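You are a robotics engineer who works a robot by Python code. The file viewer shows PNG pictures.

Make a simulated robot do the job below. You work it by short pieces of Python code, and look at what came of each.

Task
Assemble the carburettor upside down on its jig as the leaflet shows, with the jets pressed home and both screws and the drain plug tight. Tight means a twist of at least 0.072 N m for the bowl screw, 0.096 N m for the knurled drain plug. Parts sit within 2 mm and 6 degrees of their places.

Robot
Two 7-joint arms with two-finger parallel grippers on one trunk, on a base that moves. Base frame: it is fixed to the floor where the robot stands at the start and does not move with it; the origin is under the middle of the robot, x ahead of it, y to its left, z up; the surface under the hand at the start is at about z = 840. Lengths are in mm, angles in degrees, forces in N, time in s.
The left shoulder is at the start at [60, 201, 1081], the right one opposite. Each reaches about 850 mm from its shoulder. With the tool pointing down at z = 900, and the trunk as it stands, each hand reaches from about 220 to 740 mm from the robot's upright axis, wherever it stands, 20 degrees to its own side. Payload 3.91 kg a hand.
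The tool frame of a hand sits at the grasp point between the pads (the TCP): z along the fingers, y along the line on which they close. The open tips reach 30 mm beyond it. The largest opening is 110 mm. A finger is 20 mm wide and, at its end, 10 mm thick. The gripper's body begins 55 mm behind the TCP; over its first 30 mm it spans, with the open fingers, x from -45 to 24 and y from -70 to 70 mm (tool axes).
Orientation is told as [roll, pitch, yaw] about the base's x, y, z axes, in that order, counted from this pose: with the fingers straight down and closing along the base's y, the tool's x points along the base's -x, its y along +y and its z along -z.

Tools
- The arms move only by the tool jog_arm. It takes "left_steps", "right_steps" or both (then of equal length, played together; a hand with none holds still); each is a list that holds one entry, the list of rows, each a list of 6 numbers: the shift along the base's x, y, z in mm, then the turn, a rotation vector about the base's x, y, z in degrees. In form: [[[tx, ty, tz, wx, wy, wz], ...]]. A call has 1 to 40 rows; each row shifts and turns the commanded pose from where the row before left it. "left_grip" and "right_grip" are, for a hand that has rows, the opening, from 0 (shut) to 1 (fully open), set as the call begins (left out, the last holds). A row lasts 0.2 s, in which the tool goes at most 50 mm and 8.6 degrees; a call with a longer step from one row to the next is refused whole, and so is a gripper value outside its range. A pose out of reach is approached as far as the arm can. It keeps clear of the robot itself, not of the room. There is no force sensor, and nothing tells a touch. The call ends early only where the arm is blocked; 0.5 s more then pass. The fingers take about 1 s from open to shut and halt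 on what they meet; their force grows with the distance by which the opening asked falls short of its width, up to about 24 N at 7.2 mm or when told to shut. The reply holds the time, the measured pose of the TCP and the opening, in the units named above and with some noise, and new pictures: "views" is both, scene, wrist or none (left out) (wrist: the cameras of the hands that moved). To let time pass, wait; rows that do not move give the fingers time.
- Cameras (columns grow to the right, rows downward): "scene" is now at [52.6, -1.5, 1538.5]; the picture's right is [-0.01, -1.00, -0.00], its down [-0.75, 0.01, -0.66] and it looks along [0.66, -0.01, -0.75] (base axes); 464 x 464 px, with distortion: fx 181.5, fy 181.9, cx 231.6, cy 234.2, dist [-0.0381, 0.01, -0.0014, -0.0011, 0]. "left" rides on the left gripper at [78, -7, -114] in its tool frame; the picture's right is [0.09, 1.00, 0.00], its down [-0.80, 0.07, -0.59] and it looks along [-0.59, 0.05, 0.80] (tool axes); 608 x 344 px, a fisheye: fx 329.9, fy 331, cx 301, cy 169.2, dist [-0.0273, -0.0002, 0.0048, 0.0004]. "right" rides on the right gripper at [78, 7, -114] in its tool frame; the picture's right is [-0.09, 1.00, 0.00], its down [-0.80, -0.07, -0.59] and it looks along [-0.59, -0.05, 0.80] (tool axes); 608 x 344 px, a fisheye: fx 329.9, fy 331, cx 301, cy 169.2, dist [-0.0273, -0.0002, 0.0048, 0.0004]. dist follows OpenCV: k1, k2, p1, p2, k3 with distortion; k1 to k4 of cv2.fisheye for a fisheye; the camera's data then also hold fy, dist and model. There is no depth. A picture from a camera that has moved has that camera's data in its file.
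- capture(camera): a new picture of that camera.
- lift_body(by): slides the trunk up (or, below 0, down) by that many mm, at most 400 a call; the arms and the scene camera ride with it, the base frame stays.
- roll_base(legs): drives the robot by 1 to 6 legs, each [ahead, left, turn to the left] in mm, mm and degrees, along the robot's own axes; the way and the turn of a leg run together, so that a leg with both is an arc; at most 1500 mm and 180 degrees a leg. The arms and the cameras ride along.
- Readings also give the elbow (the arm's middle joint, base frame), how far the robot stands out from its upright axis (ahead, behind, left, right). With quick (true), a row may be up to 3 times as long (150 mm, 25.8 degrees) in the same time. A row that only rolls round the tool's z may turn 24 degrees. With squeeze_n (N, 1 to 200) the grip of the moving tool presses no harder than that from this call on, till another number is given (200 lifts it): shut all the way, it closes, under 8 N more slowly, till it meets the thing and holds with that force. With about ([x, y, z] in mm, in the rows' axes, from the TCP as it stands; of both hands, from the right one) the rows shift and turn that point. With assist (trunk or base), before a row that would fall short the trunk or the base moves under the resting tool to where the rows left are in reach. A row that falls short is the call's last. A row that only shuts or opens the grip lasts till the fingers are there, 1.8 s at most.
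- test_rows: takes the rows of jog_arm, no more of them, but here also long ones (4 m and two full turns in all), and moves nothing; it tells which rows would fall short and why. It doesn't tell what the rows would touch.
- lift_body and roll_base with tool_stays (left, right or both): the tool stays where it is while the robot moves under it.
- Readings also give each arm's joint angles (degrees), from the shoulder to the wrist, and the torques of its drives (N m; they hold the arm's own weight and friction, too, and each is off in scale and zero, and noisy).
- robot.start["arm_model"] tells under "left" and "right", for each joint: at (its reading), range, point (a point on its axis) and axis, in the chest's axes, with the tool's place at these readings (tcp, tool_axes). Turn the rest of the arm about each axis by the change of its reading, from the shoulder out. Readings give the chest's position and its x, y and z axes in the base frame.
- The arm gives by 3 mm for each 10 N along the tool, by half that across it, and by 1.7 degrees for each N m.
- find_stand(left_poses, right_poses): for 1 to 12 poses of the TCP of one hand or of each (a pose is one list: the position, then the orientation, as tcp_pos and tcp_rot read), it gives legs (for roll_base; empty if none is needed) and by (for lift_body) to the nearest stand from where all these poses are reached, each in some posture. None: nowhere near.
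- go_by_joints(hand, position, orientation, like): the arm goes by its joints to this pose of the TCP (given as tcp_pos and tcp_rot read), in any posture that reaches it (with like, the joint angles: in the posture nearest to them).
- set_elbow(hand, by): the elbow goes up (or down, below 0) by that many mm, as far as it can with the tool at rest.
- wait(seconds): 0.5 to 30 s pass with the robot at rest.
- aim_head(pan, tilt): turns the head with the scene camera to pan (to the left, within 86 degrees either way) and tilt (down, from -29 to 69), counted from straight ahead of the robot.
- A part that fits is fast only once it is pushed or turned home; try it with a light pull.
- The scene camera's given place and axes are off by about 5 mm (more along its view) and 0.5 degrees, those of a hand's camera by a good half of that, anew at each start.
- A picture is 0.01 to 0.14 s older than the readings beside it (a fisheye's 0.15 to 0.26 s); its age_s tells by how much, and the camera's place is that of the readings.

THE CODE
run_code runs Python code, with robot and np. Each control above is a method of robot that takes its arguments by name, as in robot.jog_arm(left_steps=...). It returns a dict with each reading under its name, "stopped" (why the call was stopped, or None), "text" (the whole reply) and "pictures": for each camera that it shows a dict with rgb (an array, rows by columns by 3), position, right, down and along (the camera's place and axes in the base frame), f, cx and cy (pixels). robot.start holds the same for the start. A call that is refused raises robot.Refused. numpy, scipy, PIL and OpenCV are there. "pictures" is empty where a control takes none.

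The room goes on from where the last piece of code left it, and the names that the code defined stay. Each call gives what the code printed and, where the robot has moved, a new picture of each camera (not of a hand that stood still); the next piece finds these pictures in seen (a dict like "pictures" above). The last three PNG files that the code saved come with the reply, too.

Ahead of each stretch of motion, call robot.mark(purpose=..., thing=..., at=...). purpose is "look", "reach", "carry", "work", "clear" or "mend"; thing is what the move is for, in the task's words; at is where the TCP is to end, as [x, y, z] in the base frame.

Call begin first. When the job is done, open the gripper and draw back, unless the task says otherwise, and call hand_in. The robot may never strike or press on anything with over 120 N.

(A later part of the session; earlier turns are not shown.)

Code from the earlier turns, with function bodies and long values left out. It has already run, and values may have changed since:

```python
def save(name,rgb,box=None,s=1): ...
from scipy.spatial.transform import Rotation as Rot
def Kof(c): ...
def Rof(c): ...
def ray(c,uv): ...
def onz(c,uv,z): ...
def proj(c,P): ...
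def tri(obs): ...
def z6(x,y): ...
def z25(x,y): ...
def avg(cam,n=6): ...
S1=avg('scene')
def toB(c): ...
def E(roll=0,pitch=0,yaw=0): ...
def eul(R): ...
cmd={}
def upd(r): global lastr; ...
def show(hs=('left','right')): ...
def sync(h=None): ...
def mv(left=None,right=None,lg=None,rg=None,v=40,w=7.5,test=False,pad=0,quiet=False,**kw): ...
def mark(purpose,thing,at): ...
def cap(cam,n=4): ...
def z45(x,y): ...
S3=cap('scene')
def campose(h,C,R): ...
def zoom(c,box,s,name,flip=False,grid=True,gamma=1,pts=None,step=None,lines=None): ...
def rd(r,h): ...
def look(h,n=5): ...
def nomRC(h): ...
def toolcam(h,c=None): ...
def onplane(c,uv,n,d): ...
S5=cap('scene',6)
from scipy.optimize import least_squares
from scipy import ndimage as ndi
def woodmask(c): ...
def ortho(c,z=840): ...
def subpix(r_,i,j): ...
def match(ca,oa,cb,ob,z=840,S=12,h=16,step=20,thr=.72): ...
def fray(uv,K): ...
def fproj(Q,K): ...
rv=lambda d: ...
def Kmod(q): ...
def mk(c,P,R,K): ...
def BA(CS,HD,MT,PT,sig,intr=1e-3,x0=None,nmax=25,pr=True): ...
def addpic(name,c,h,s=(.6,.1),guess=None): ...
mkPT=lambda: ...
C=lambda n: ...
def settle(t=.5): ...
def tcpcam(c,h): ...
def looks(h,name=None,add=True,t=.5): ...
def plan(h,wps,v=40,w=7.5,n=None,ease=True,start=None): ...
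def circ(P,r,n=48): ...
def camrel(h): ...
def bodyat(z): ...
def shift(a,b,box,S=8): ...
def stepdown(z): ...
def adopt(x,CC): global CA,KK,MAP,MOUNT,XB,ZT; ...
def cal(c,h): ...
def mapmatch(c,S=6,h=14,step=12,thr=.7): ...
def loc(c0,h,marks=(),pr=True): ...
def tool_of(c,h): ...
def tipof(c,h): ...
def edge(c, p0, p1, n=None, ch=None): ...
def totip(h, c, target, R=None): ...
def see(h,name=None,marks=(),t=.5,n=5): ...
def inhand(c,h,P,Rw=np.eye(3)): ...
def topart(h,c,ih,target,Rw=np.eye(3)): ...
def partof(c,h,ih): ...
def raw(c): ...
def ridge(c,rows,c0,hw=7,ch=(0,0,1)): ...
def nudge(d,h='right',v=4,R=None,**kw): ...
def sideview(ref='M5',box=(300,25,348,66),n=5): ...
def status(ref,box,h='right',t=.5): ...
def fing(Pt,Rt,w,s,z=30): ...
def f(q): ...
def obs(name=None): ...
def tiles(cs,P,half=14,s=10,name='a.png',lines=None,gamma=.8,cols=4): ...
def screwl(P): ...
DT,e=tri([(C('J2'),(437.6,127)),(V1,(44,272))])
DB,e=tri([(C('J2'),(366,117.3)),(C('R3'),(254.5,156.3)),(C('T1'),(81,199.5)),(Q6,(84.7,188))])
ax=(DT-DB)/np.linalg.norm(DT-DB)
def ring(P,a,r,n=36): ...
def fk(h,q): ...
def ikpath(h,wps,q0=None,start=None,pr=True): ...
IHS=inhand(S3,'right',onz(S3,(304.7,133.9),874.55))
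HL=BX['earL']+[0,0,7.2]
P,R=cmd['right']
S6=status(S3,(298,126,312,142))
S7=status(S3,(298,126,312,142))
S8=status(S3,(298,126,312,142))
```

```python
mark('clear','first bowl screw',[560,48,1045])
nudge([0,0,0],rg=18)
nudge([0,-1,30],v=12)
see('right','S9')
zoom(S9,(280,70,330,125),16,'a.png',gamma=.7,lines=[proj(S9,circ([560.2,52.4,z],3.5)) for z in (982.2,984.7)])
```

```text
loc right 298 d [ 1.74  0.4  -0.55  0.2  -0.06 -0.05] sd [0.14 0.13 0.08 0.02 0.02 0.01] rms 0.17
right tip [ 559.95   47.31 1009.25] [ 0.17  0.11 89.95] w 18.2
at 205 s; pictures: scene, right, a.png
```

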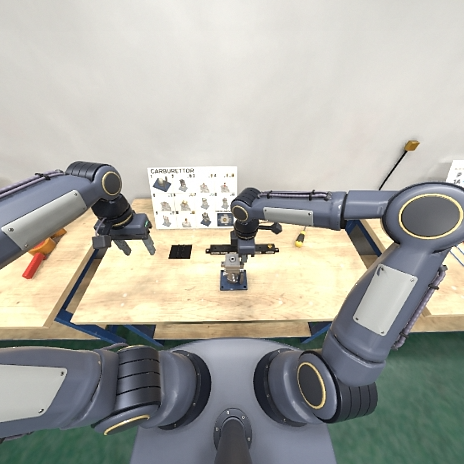

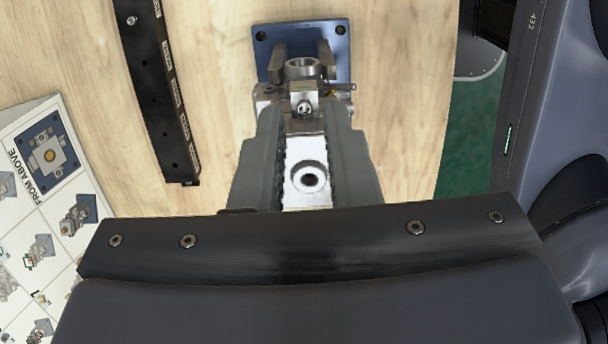

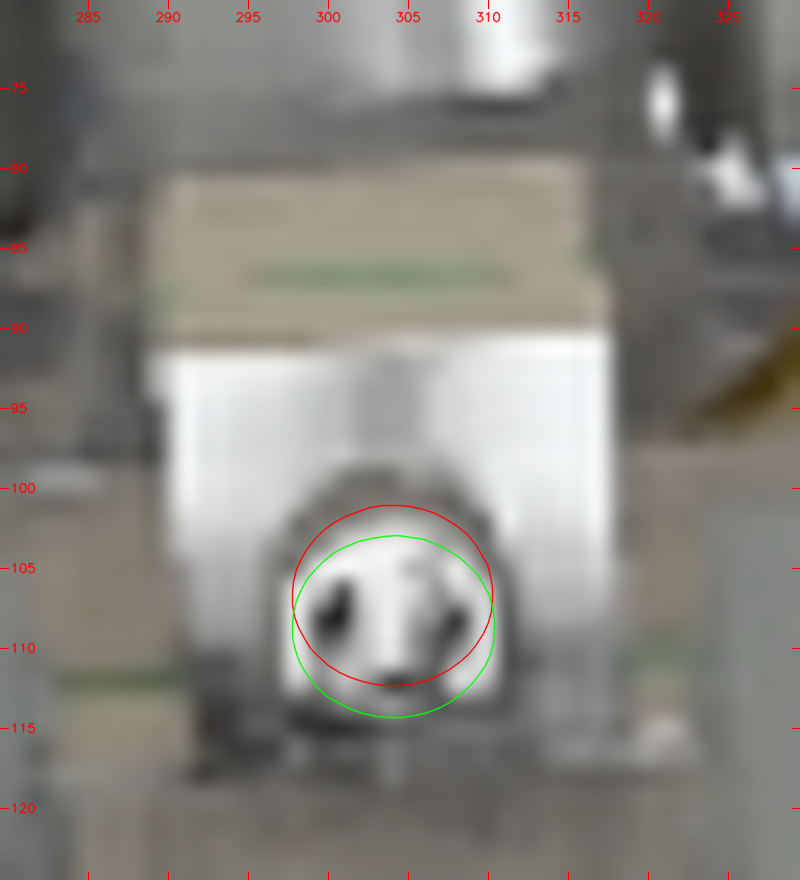

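```python
SA1,e=tri([(V2,(218.5,136.3)),(P2,(143.3,133.3)),(C('N2'),(46.7,152.8)),(C('J2'),(372.4,48.4)),(S1,(306.1,179.6))]);print(SA1,e)
Rm90=E(0,0,-90)
mark('reach','second bowl screw',[709,0,912])
mv(right=[([600,32,1045],E(0,0,45)),([650,15,1015],E(0,0,-10)),([700,0,950],E(0,0,-70)),([710,-2,925],Rm90),([710,-2,911],Rm90)],rg=24,v=30,w=8.3)
see('right','S10')
zoom(S10,(260,80,350,160),10,'a.png',lines=[proj(S10,l) for l in screwl(SA1)])
```

```text
[709.1   -3.43 874.87] [[-0.1, 0.3], [0.2, -0.1], [0.0, -0.1], [0.1, 0.0], [0.3, -0.1]]
t 210.9 stopped None base [175.2, 62.5, -12.5] chest [174.9, 63.7, 1081.5]
right [708.16  -1.24 911.4 ] [ -0.2  -0.3 -90.2] w 24.2 | err [-1.84  0.76  0.4 ] [-0.3  0.2 -0.2]
   q [-17.4, 53.7, -6.7, 77.9, -17.6, 54.7, 113.6] tau [-7.2, -15.34, 2.47, -4.63, 0.21, 0.06, 0.02]
loc right 235 d [-1.59  1.99  0.28 -0.01  0.    0.02] sd [0.08 0.15 0.09 0.05 0.01 0.01] rms 0.15
right tip [707.63   0.77 882.45] [ -0.19  -0.34 -90.05] w 24.2
at 211 s; pictures: scene, right, a.png
```

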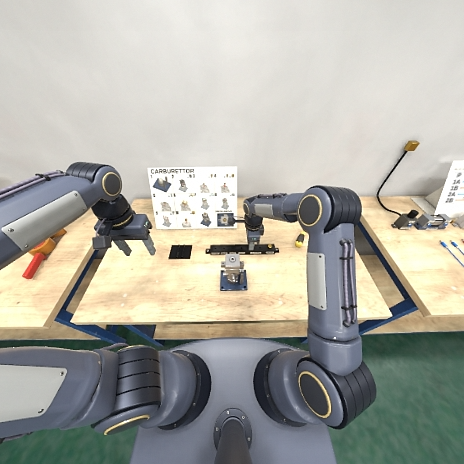

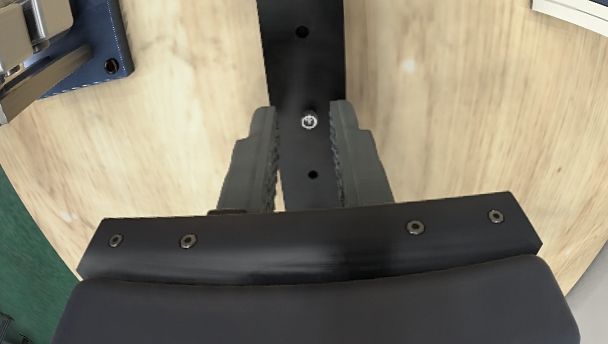

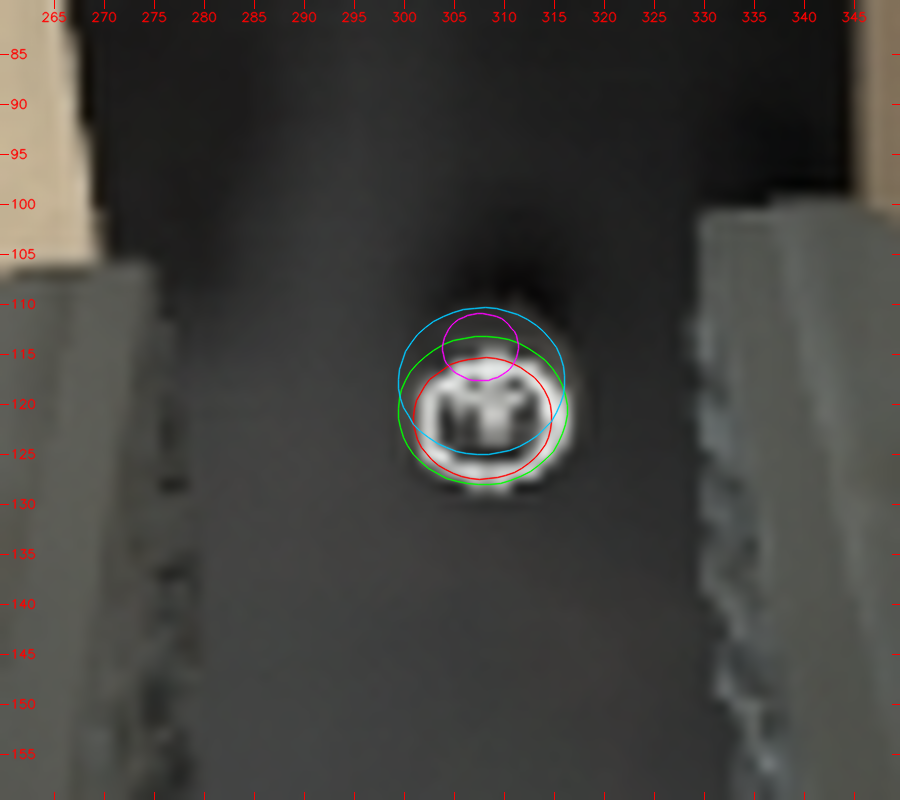

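```python
SA2=onz(S10,(309,121.5),874.7);print(SA2)
P,R=totip('right',S10,[SA2[0]-.3,SA2[1]+3.4,869.2],Rm90)
mv(right=[(P+[0,0,7],R),(P,R)],v=5,rg=16,quiet=True)
see('right','S11')
zoom(S11,(265,90,345,160),10,'a.png',lines=[proj(S11,l) for l in screwl(SA2)],gamma=.8)
```

```text
[709.7   -3.63 874.7 ]
loc right 203 d [-0.75  1.33  0.5  -0.06  0.    0.1 ] sd [0.09 0.15 0.1  0.05 0.01 0.01] rms 0.15
right tip [708.39  -0.77 868.82] [  0.11   0.03 -90.04] w 16.2
at 213 s; pictures: scene, right, a.png
```

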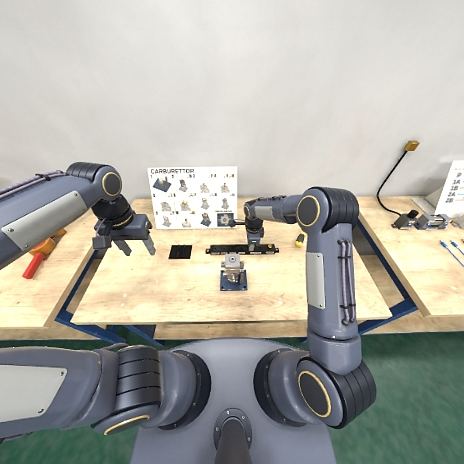

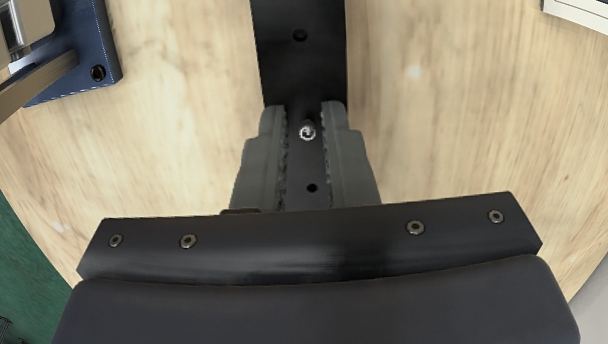

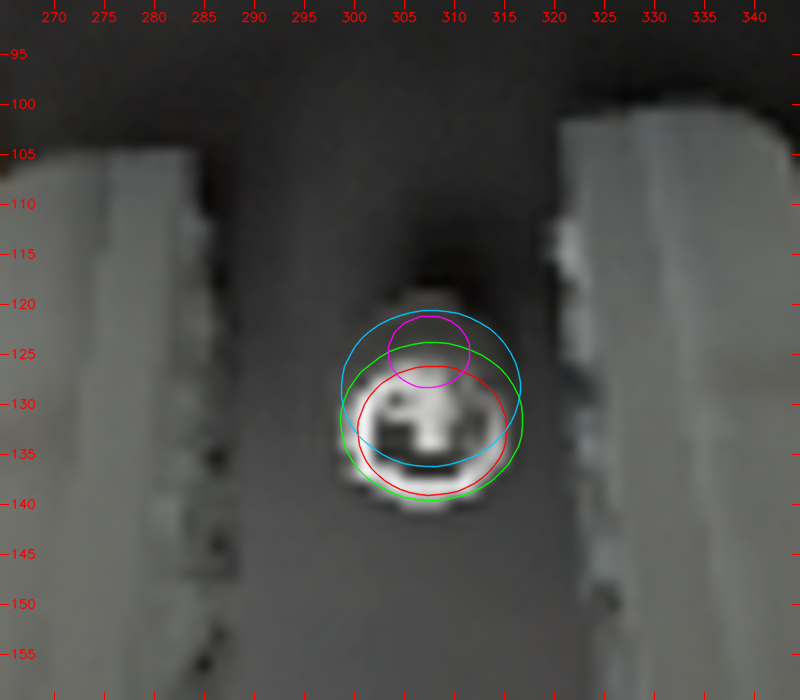

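```python
nudge([1.15,.6,.5],v=2)
nudge([0,0,0],rg=0,squeeze_n=15)
see('right','S12')
zoom(S12,(285,110,325,150),16,'a.png',gamma=.8)
```

```text
loc right 211 d [-1.03  2.3  -0.23 -0.08  0.08  0.06] sd [0.09 0.15 0.1  0.05 0.01 0.01] rms 0.15
right tip [710.17   0.64 869.56] [  0.33  -0.04 -90.03] w 8.3
at 215 s; pictures: scene, right, a.png
```

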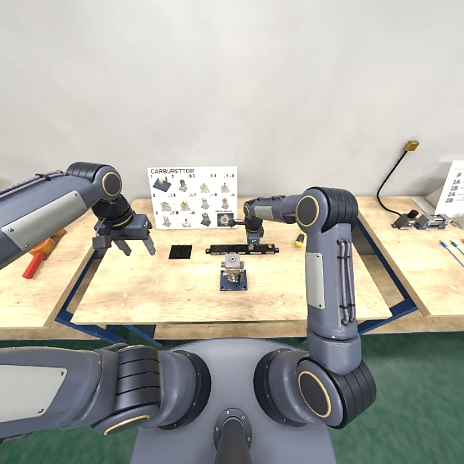

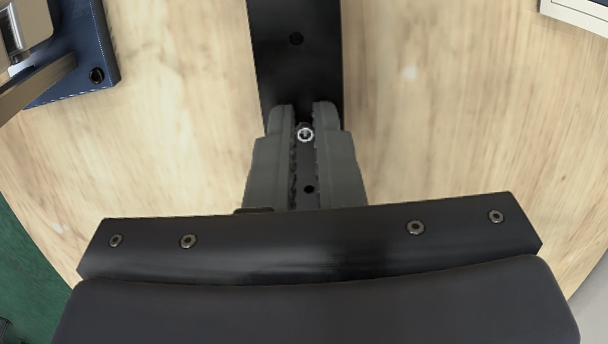

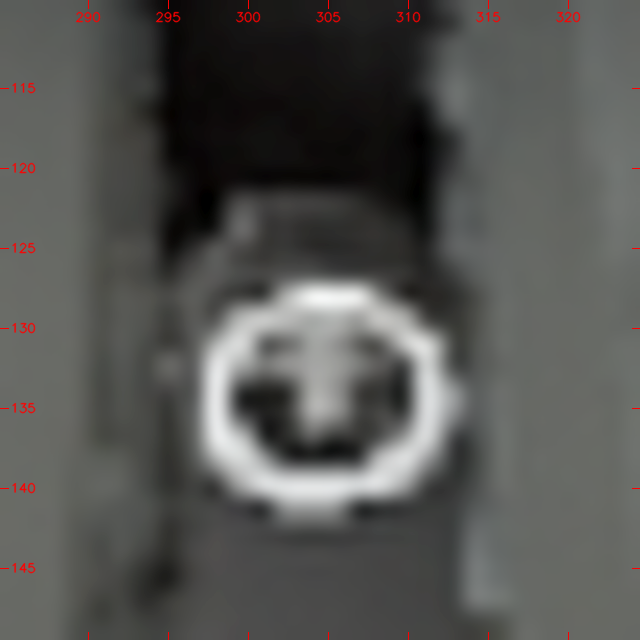

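```python
IHS2=inhand(S12,'right',onz(S12,(304.7,134.1),874.65));print(IHS2[0])
mark('carry','second bowl screw',[561.4,125.8,1030])
nudge([0,0,20],v=6)
P,R=topart('right',S12,IHS2,HL+[0,2,27])
mv(right=[(cmd['right'][0]+[-5,5,40],R),([640,95,1030],R),(P+[12,10,10],R),(P,R)],v=30,quiet=True)
see('right','S13')
Ps=partof(S13,'right',IHS2)[0];print(Ps,shift(S12,S13,(298,126,312,142)),cmd['right'][0]-tool_of(S13,'right')[0])
zoom(S13,(285,88,325,146),18,'a.png',gamma=.7,lines=[proj(S13,circ(HL,2.9))])
```

```text
[-3.99 -0.19 24.92]
loc right 313 d [ 0.19  1.34 -0.33  0.02  0.05  0.02] sd [0.12 0.14 0.08 0.02 0.02 0.01] rms 0.16
right tip [563.68 126.86 999.49] [  0.32  -0.06 -90.06] w 8.3
[ 563.46  122.87 1004.58] [0.11 0.13 0.93] [ 0.78 -2.19 -0.66]
at 220 s; pictures: scene, right, a.png
```

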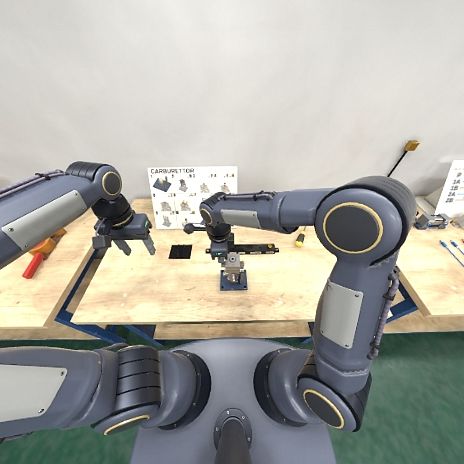

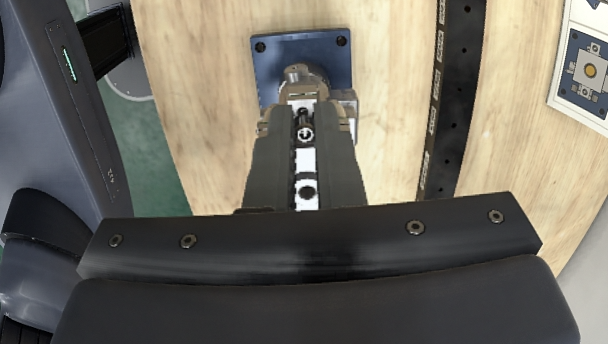

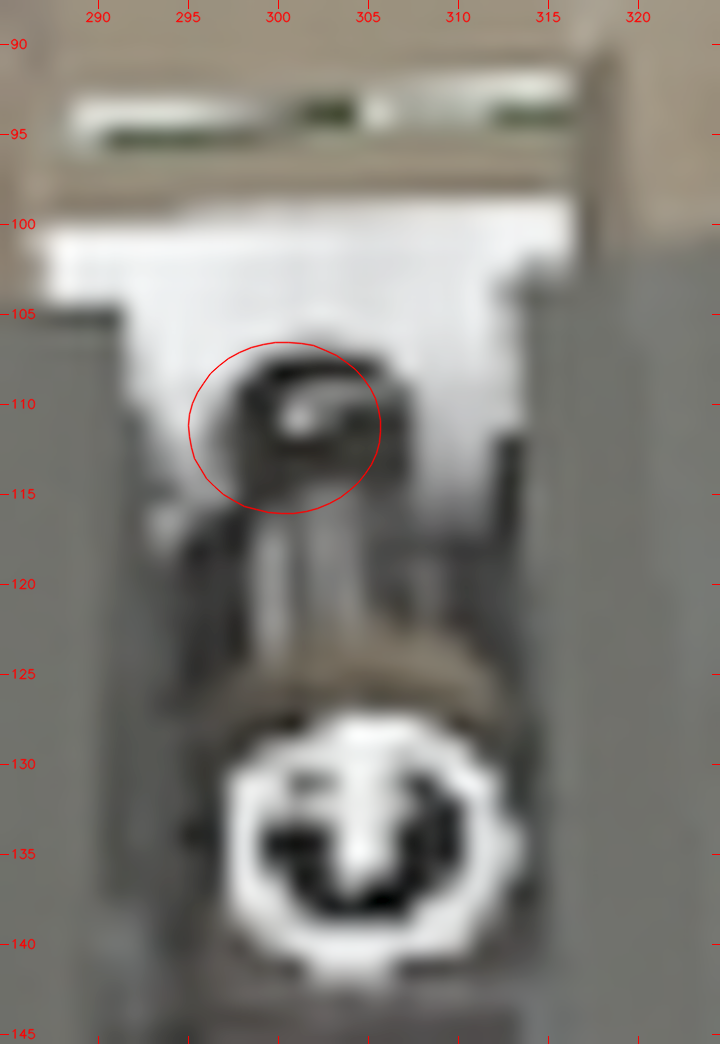

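```python
H2=onz(S13,(302.2,111.8),978.2);print(H2)
P,R=topart('right',S13,IHS2,[H2[0]+.6,H2[1]-.1,997.5])
mv(right=[(P+[0,0,3],R),(P,R)],v=4,quiet=True)
see('right','S14')
Ps=partof(S14,'right',IHS2)[0];print(Ps,shift(S12,S14,(298,126,312,142)),cmd['right'][0]-tool_of(S14,'right')[0])
zoom(S14,(285,92,325,146),18,'a.png',gamma=.7)
```

```text
[562.41 121.52 978.2 ]
loc right 314 d [ 0.36  1.74 -0.15  0.01  0.1   0.07] sd [0.12 0.14 0.08 0.02 0.02 0.01] rms 0.16
right tip [563.58 126.04 992.99] [  0.3   -0.07 -90.04] w 8.3
[563.36 122.05 998.08] [0.12 0.07 0.93] [ 0.41 -2.83 -1.23]
at 221 s; pictures: scene, right, a.png
```

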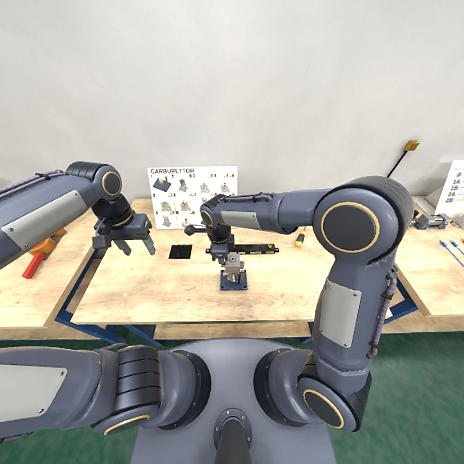

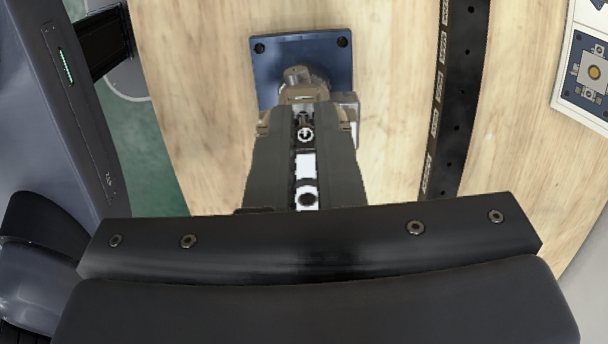

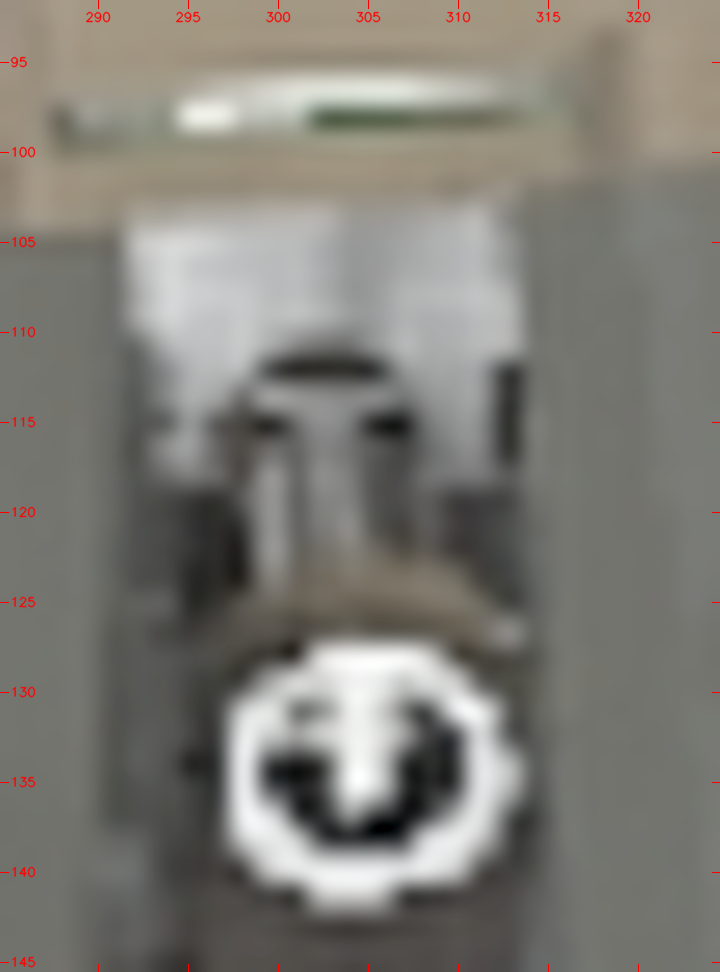

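```python
nudge([-.3,0,-7],v=2)
S15=status(S12,(298,126,312,142));Ps=partof(S15,'right',IHS2)[0];print(Ps)
g=cmd['right'][0]-tool_of(S15,'right')[0]
if g[2]<-.3 and np.abs(shift(S12,S15,(298,126,312,142))[:2]).max()<.7:
    nudge([-.3,0,985.0-Ps[2]],v=2)
    S16=status(S12,(298,126,312,142));print(partof(S16,'right',IHS2)[0])
    zoom(S16,(285,92,325,146),12,'b.png',gamma=.7)
zoom(S15,(285,92,325,146),12,'a.png',gamma=.7)
```

```text
tip [562.88 126.51 986.27] [  0.32  -0.05 -90.05] cmd-true [ 0.82 -3.29 -1.51] slip [0.15 0.11 0.91] w 8.3 tau [-5.24, -11.7, 2.35, -4.76, 0.15, -0.03, -0.01]
[562.66 122.52 991.36]
tip [561.88 126.18 979.71] [  0.35  -0.07 -90.04] cmd-true [ 1.54 -2.97 -1.31] slip [ 0.05 -0.01  0.64] w 8.3 tau [-4.96, -11.11, 1.91, -4.54, 0.11, 0.05, 0.01]
[561.65 122.19 984.8 ]
at 224 s; pictures: scene, right, b.png, a.png
```

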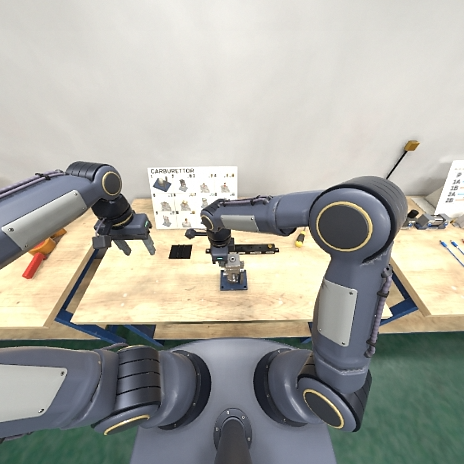

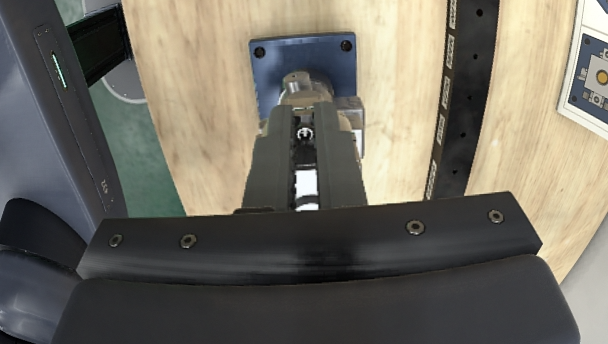

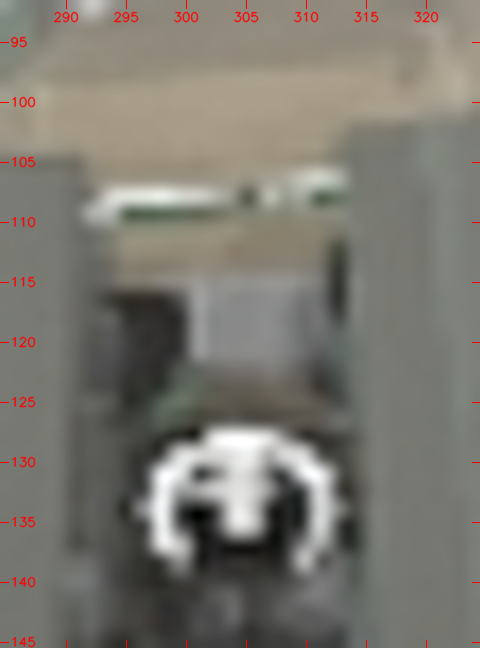

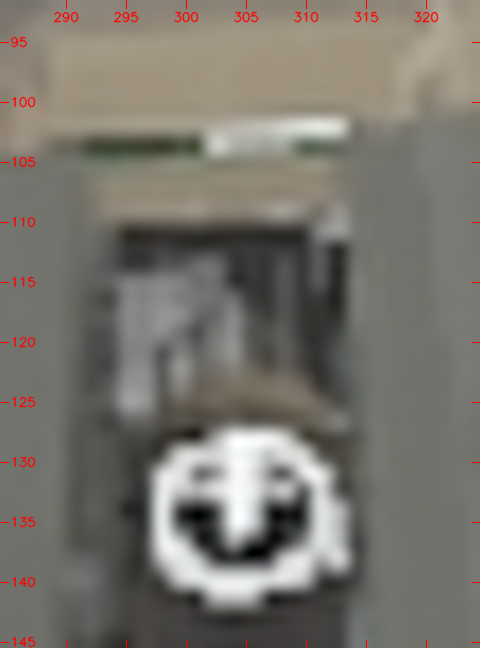

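```python
mark('clear','second bowl screw',[562,127,1045])
nudge([0,0,0],rg=18)
nudge([0,1,32],v=12)
see('right','S17')
zoom(S17,(280,70,330,125),16,'a.png',gamma=.7,lines=[proj(S17,circ([562.2,121.7,z],3.5)) for z in (982.2,984.7)])
```

```text
loc right 309 d [ 0.01  1.64 -0.09 -0.06  0.08 -0.05] sd [0.13 0.15 0.08 0.03 0.02 0.01] rms 0.15
right tip [ 561.52  127.94 1011.71] [  0.28  -0.12 -90.04] w 18.0
at 227 s; pictures: scene, right, a.png
```

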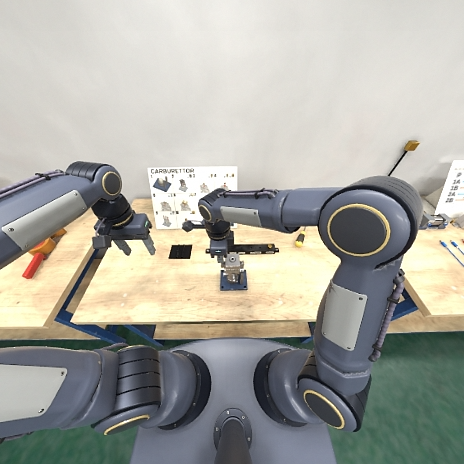

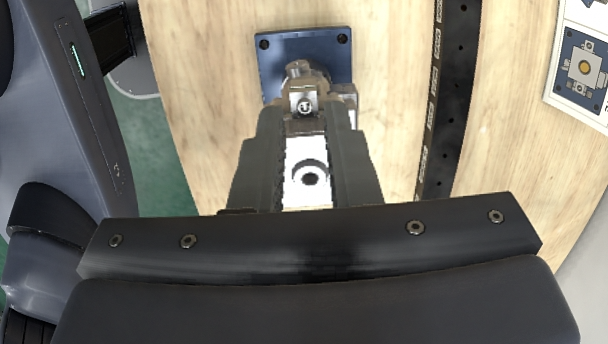

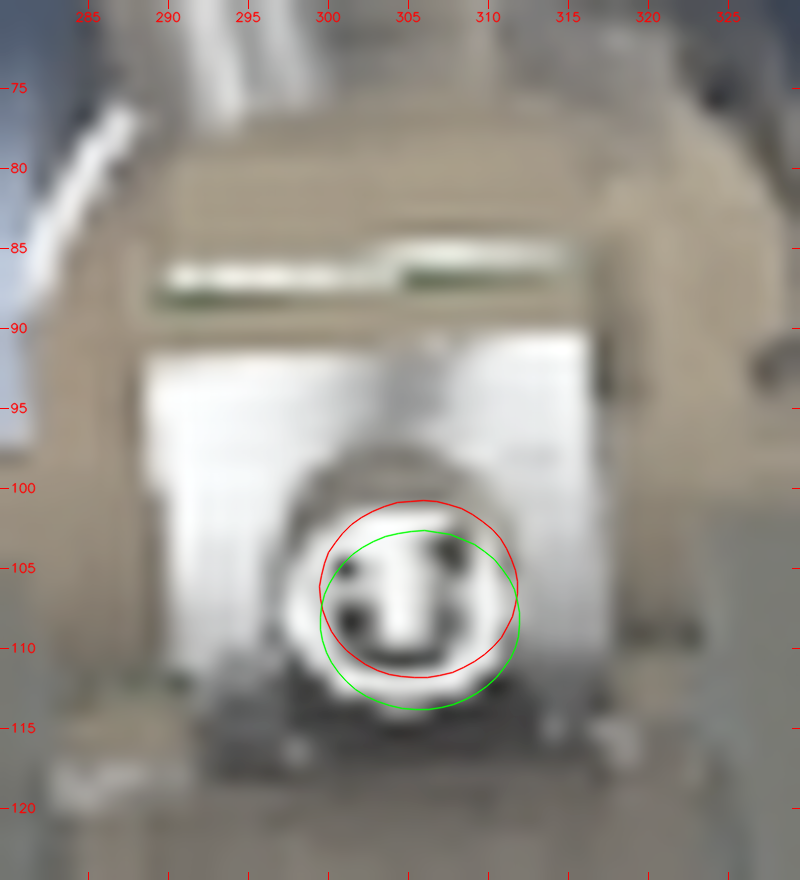

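```python
GP=DB+ax*55;print(GP)
RD=E(0,0,-30.7)
mark('reach','screwdriver',[GP[0],GP[1],915])
mv(right=[([590,100,1062],E(0,0,-84)),([740,-200,985],E(0,0,-38)),([GP[0]+1.5,GP[1]-2,935],RD),([GP[0]+1.5,GP[1]-2,913],RD)],rg=52,v=34,w=7,squeeze_n=200)
see('right','D1')
prof=[(-15,7),(-8,14),(3,16.3),(30,16.3),(50,14.5),(65,11.5),(72,10.5),(85,12),(93,9),(145,2.5)]
L=[ring(DB+ax*s,ax,r) for s,r in prof]+[np.array([DB-ax*18,DT])]
zoom(D1,(200,0,420,230),5,'a.png',lines=[proj(D1,l) for l in L])
```

```text
[ 777.21 -258.79  855.01]
t 230.4 stopped None base [175.2, 62.5, -12.5] chest [174.7, 62.6, 1081.4]
right [ 775.25 -260.26  912.2 ] [  0.3  -0.1 -30.8] w 52.1 | err [-3.46  0.52 -0.8 ] [ 0.21 -0.24 -0.1 ]
   q [13.6, 56.2, 2.3, 53.2, -23.0, 67.5, 25.9] tau [-7.57, -18.35, 2.41, -4.72, 0.1, -0.09, 0.08]
loc right 178 d [-2.71  4.18 -1.45 -0.01  0.01  0.02] sd [0.14 0.12 0.07 0.03 0.04 0.01] rms 0.17
right tip [ 774.5  -255.62  882.62] [  0.38  -0.17 -30.9 ] w 52.1
at 231 s; pictures: scene, right, a.png
```

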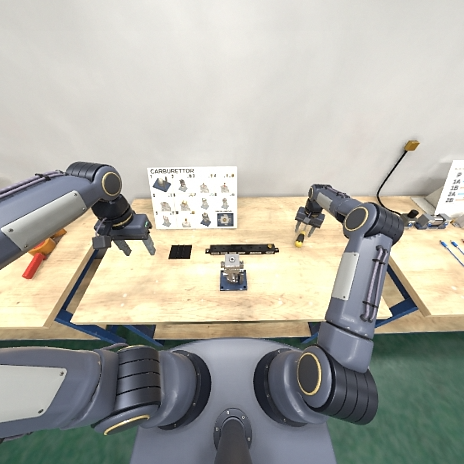

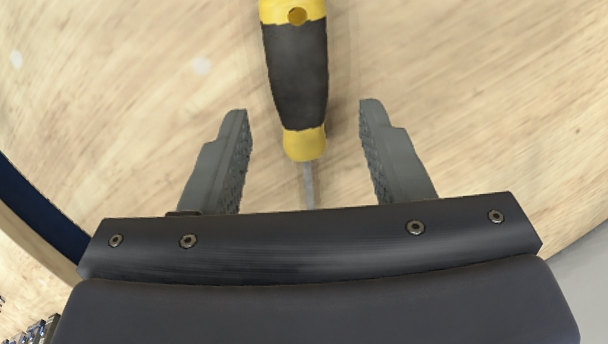

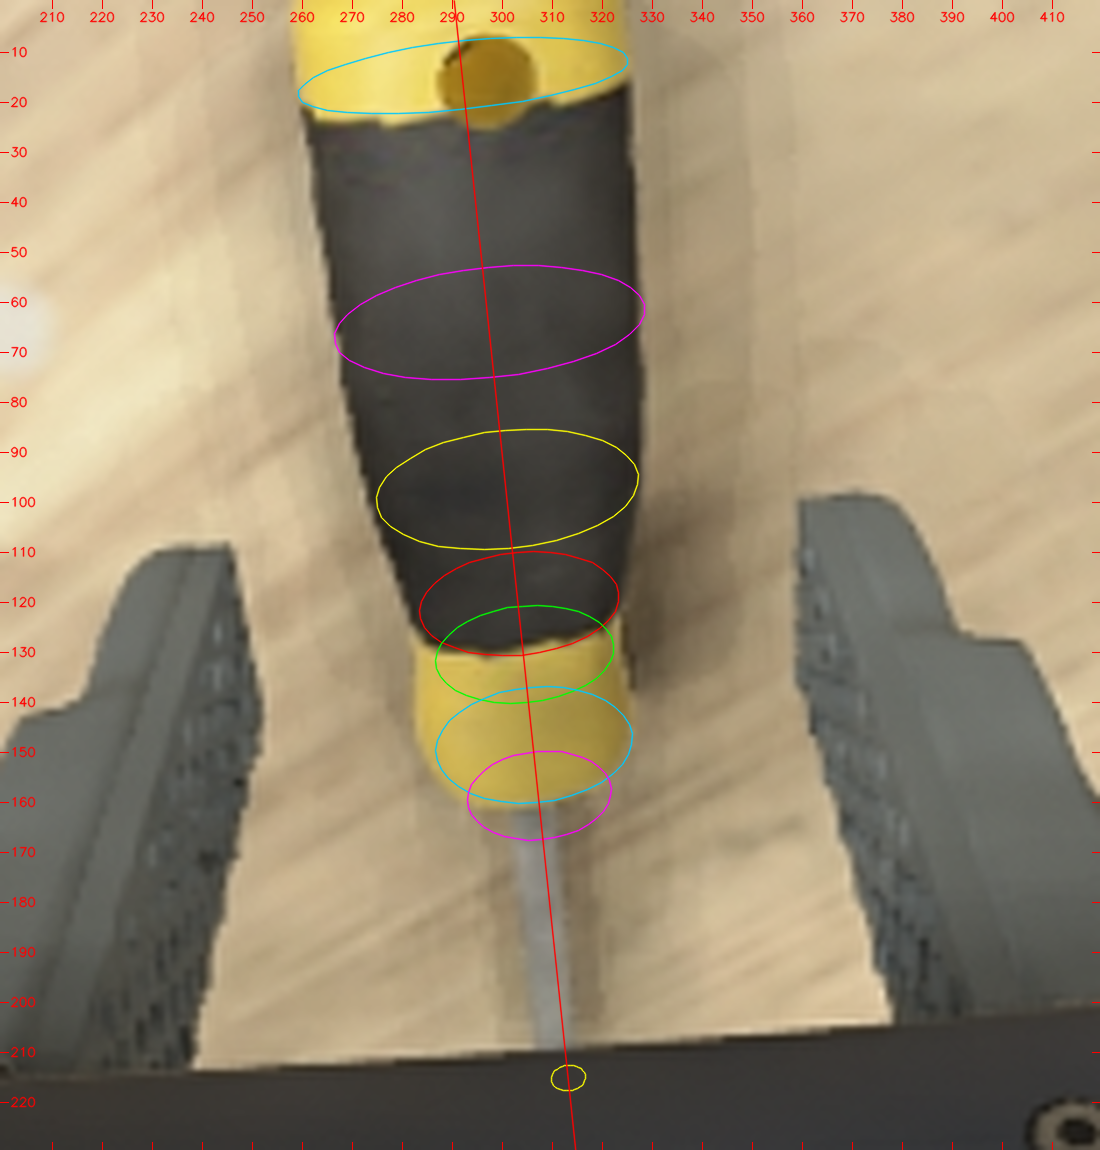

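```python
def shaftpts(c,A,B,n=8,hw=9,wmm=5.5):
    # centre points of the shaft (grey on wood) between 3D points A and B
    out=[];g=c['rgb'].astype(np.float32);ch=g[...,0]-g[...,2]*.6
    for s in np.linspace(0,1,n):
        P=A+(B-A)*s;q=proj(c,P);d=proj(c,P+(B-A)*.02)-q;d/=np.linalg.norm(d);nn=np.array([-d[1],d[0]])
        t=np.arange(-hw,hw+.01,.2);v=np.mean([ndi.map_coordinates(ch,[(q+k*d)[1]+t*nn[1],(q+k*d)[0]+t*nn[0]],order=1,mode='nearest') for k in(-1,0,1)],0)
        i=v.argmin();thr=(v[i]+min(v[:8].mean(),v[-8:].mean()))/2
        l=i;r=i
        while l>0 and v[l]<thr:l-=1
        while r<len(v)-1 and v[r]<thr:r+=1
        out.append(np.r_[q+nn*(t[l]+t[r])/2,t[r]-t[l]])
    return np.array(out)
obsl=[]
for n,c,s0,s1,hw in [('D1',D1,100,135,14),('V1',V1,105,172,6),('V2',V2,105,172,6),('J2',C('J2'),105,172,5),('R3',C('R3'),102,122,5),('L3',C('L3'),105,172,5)]:
    p=shaftpts(c,DB+ax*s0,DB+ax*s1,hw=hw);obsl.append((c,p[:,:2]));print(n,p[[0,3,-1]].round(1).tolist())
def linefit(obsl,A0,B0):
    a=(B0-A0)/np.linalg.norm(B0-A0);e1=np.cross(a,[0,0,1.] if abs(a[2])<.9 else [1.,0,0]);e1/=np.linalg.norm(e1);e2=np.cross(a,e1)
    def AB(x): return A0+x[0]*e1+x[1]*e2,B0+x[2]*e1+x[3]*e2
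    def f(x):
        A,B=AB(x);o=[]
        for c,p in obsl:
            nrm=np.cross(A-c['position'],B-c['position']);nrm/=np.linalg.norm(nrm);o.append(np.atleast_2d(ray(c,p))@nrm*330)
        return np.concatenate(o+[x/20])
    s=least_squares(f,np.zeros(4),loss='soft_l1',f_scale=.4);return AB(s.x)+(s.fun[:-4],)
A,B,res=linefit(obsl,DB+ax*95,DT);print(A,B,res.round(1));a2=(B-A)/np.linalg.norm(B-A);print(a2,np.degrees(np.arctan2(a2[1],a2[0])),np.degrees(np.arcsin(a2[2])),A-a2*95,DB)
```

```text
D1 [[309.9, 166.9, 15.2], [310.7, 184.5, 14.4], [311.2, 205.6, 10.8]]
V1 [[31.1, 238.7, 4.2], [36.1, 251.7, 4.2], [42.4, 266.9, 3.8]]
V2 [[24.7, 243.0, 4.0], [30.0, 255.9, 4.0], [36.9, 270.8, 3.8]]
J2 [[410.6, 123.2, 3.0], [420.9, 124.5, 3.8], [433.7, 126.1, 3.0]]
R3 [[235.0, 199.0, 4.0], [233.5, 202.1, 4.2], [231.5, 206.1, 3.8]]
L3 [[41.0, 156.7, 3.0], [40.9, 166.0, 3.8], [40.8, 177.5, 4.0]]
[ 811.86 -278.77  854.03] [ 888.41 -325.94  846.84] [-0.9 -0.4 -0.2 -0.3  0.8 -0.5 -0.6  0.9  0.1  0.3  0.4  0.3  0.3 -0.1  0.   0.2  0.   0.1  0.2  0.2  0.2  0.1 -0.  -0.1 -0.1 -0.1 -0.2  0.   0.2 -0.  -0.2
  0.1  0.7  0.7  0.8  0.7  0.9  0.7  0.8  0.8 -0.3 -0.3 -0.4 -0.5 -0.3 -0.5 -0.6 -0.5]
[ 0.85 -0.52 -0.08] -31.64459318517497 -4.574399454668257 [ 731.25 -229.09  861.61] [ 729.99 -230.71  857.63]
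at 231 s; pictures: none, as the robot has not moved
```

```python
obsl[0]=(D1,np.array([[306.6,164],[308.5,186],[310.4,208]]))
A,B,res=linefit(obsl,DB+ax*95,DT);a2=(B-A)/np.linalg.norm(B-A);print(A,B,res.round(1));print(a2,np.degrees(np.arctan2(a2[1],a2[0])),np.degrees(np.arcsin(a2[2])),A-a2*95,DB)
SH0=(A.copy(),B.copy())
GP=DB+ax*52
mark('reach','screwdriver',[GP[0],GP[1],876])
P,R=totip('right',D1,[GP[0],GP[1],846],RD)
mv(right=[(P+[0,0,22],R),(P,R)],v=10,rg=44,quiet=True)
see('right','D2')
zoom(D2,(200,0,420,230),5,'a.png',lines=[proj(D2,l) for l in L]+[proj(D2,np.array(SH0))])
```

```text
[ 811.11 -279.96  853.19] [ 888.08 -326.45  846.35] [-0.1  0.2  0.5 -0.   0.1  0.2  0.2  0.2 -0.1 -0.   0.2 -0.1  0.   0.1  0.1  0.1  0.  -0.1 -0.1 -0.   0.  -0.1  0.2  0.3  0.1 -0.1  0.2 -0.1 -0.1  0.  -0.1
  0.1 -0.   0.1  0.1 -0.6 -0.6 -0.6 -0.7 -0.5 -0.7 -0.8 -0.6]
[ 0.85 -0.52 -0.08] -31.13183868550027 -4.345890315384216 [ 730.02 -230.99  860.39] [ 729.99 -230.71  857.63]
loc right 127 d [-1.96  2.69 -0.4  -0.04  0.05 -0.02] sd [0.17 0.12 0.07 0.04 0.06 0.02] rms 0.2
right tip [ 775.44 -257.33  846.61] [ -0.14   0.21 -30.42] w 44.2
at 233 s; pictures: scene, right, a.png
```

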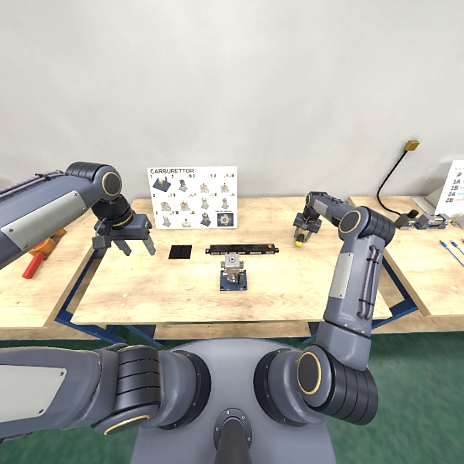

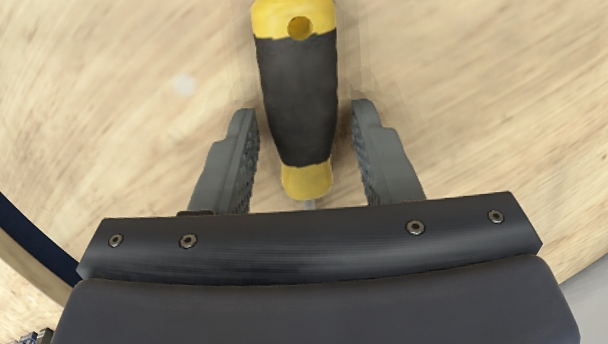

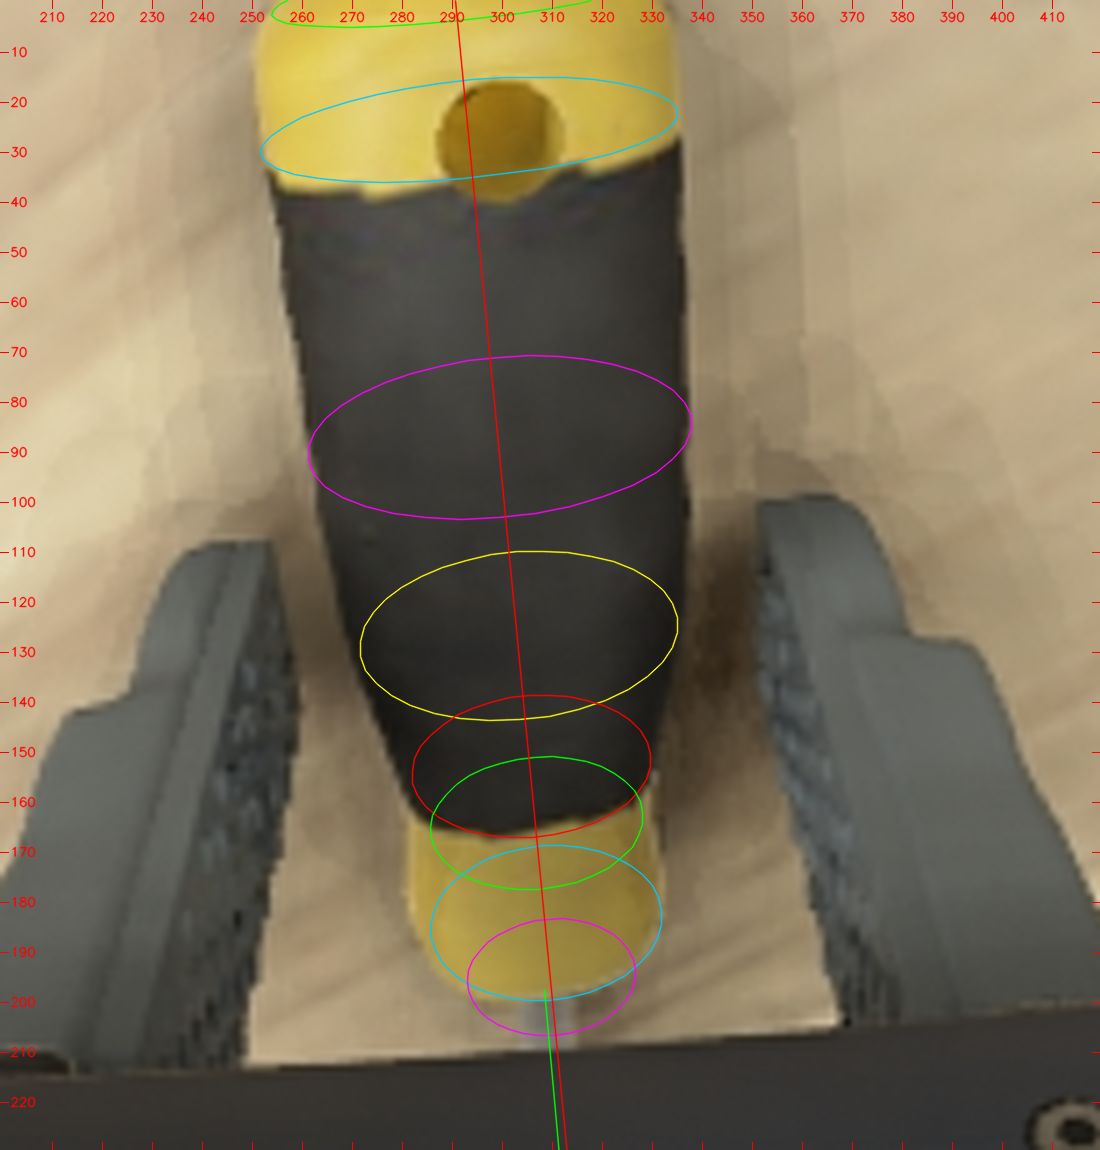

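```python
DA=A-a2*95;DAX=a2.copy()   # screwdriver's home: point s=0 and axis
nudge([-.7,-1.1,-.4],v=2)
nudge([0,0,0],rg=0,squeeze_n=200)
see('right','D3')
prof=[(-15,7),(-8,14),(3,16.4),(30,16.3),(50,14.8),(65,12),(72,11.8),(82,12.6),(90,9),(145,2.8)]
def drv(P,a): return [ring(P+a*s,a,r) for s,r in prof]+[np.array([P-a*18,P+a*185])]
zoom(D3,(200,0,420,230),5,'a.png',lines=[proj(D3,l) for l in drv(DA,DAX)])
PICKCMD=cmd['right']
```

```text
loc right 129 d [-1.29  3.29 -0.04  0.   -0.01 -0.08] sd [0.17 0.12 0.07 0.04 0.06 0.02] rms 0.17
right tip [ 774.85 -258.04  846.86] [ -0.17   0.29 -30.42] w 31.1
at 235 s; pictures: scene, right, a.png
```

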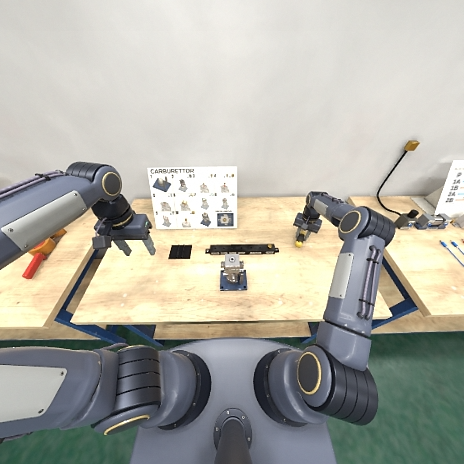

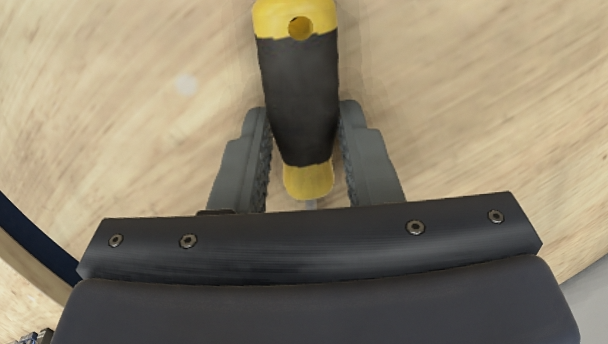

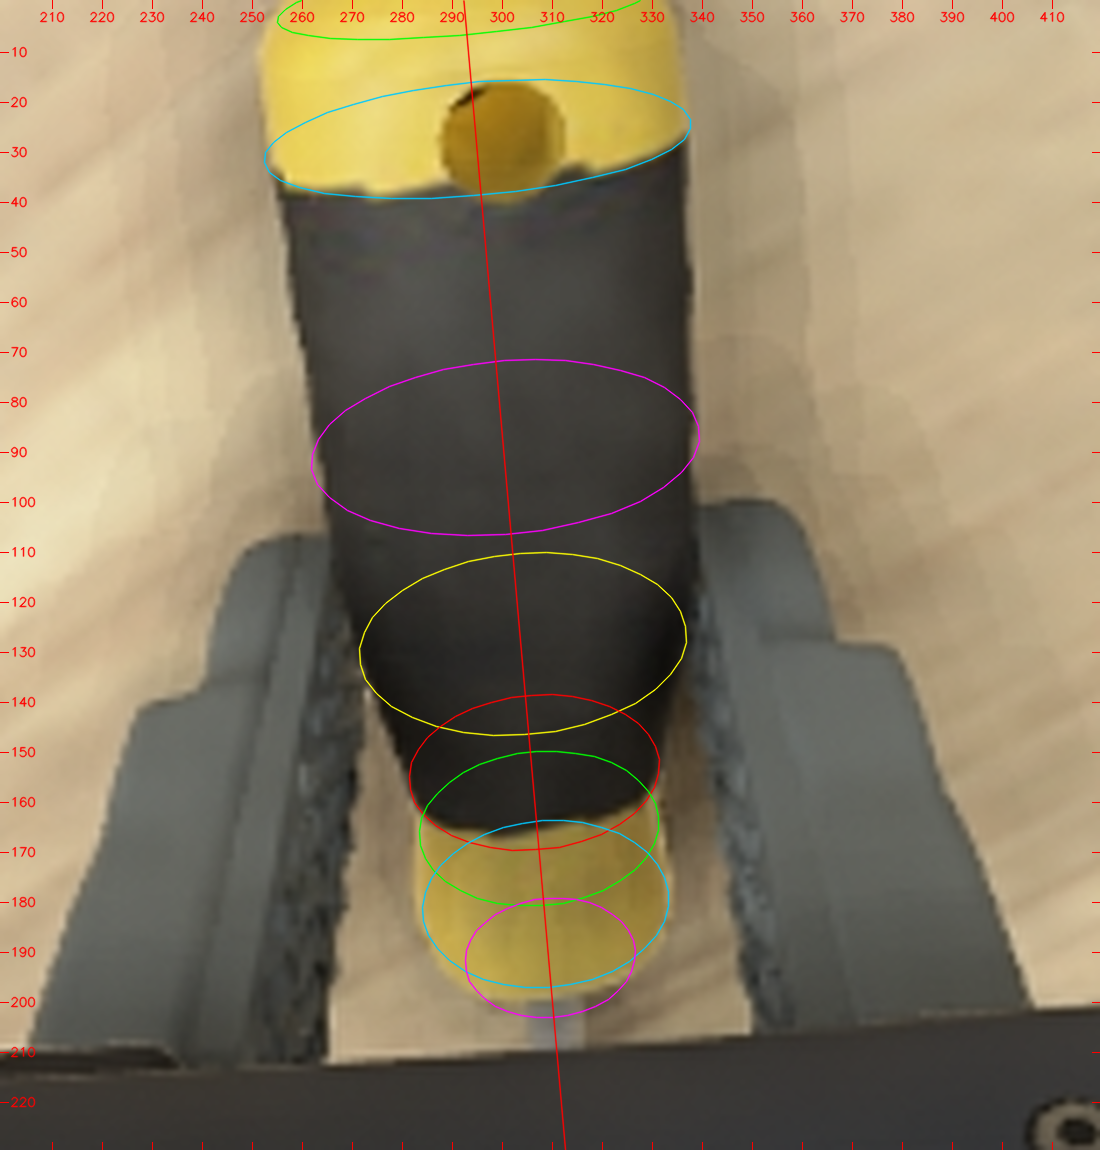

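```python
Pt,Rt=tool_of(D3,'right');dP=Rt.T@(DA-Pt);dA=Rt.T@DAX;print(dP,dA)
def align(a,b):
    a=a/np.linalg.norm(a);b=np.array(b,float)/np.linalg.norm(b);c_=np.cross(a,b);s=np.linalg.norm(c_)
    return np.eye(3) if s<1e-9 else Rot.from_rotvec(c_/s*np.arctan2(s,a@b)).as_matrix()
Rh=E(0,90,-100);Rh=align(Rh@dA,[0,0,-1])@Rh
HO=np.array([560,-30,1130.]);Ph=HO-Rh@dP;print(Ph,Rh)
Pc=cmd['right'][0]
wr=[(Pc+[0,0,60],cmd['right'][1]),([740,-225,1000],E(0,15,-42)),([650,-140,1068],E(0,55,-75)),(Ph,Rh)]
wl=[([540,200,1200],E(0,0,0)),([560,-30,1202],E(0,0,0))]
q=ikpath('right',wr+[([552,-27,968],E(0,90,-100))]);ikpath('left',wl+[([560,-30,1125],E(0,0,0))])
mv(right=wr+[(Ph+Rh@[0,0,-50],Rh),([552,-27,968],E(0,90,-100))],test=True,v=45,w=8.4)
mv(left=wl+[([560,-30,1125],E(0,0,0))],test=True)
```

```text
[52.42  0.6  16.73] [-1.   -0.01  0.07]
[ 556.49  -50.1  1078.9 ] [[ 0.    0.98  0.17]
 [ 0.07 -0.17  0.98]
 [ 1.    0.01 -0.07]]
right [ 778. -263.  936.] [ 13.  56.   2.  50. -23.  72.  25.] elbow [ 485. -232. 1239.] wrist [ 780. -263. 1141.] 
right [ 740. -225. 1000.] [ 11.  52.   4.  46. -14.  91.  35.] elbow [ 475. -229. 1258.] wrist [ 779. -260. 1198.] 
right [ 650. -140. 1068.] [23. 38. 12. 71. 22. 93. 61.] elbow [ 405. -277. 1302.] wrist [ 693. -302. 1186.] 
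right [ 556.  -50. 1079.] [ 39.  26.  20. 117.  60.  72.  37.] elbow [ 328. -300. 1334.] wrist [ 521. -251. 1093.] 
right [552. -27. 968.] [ 41.  48.  17. 116.  60.  66.  19.] elbow [ 402. -340. 1236.] wrist [ 516. -229.  968.] 
left [ 540.  200. 1200.] [-74.  18. -55.  89.  -4.  88.  21.] elbow [ 249.  312. 1418.] wrist [ 540.  200. 1405.] 
left [ 560.  -30. 1202.] [-70.  49. -43.  56.  15.  96.  35.] elbow [ 307.  149. 1373.] wrist [ 560.  -30. 1407.] 
left [ 560.  -30. 1125.] [-71.  50. -43.  70.  15.  83.  34.] elbow [ 302.  141. 1370.] wrist [ 560.  -30. 1330.] 
every row is in reach
every row is in reach
at 235 s; pictures: scene
```

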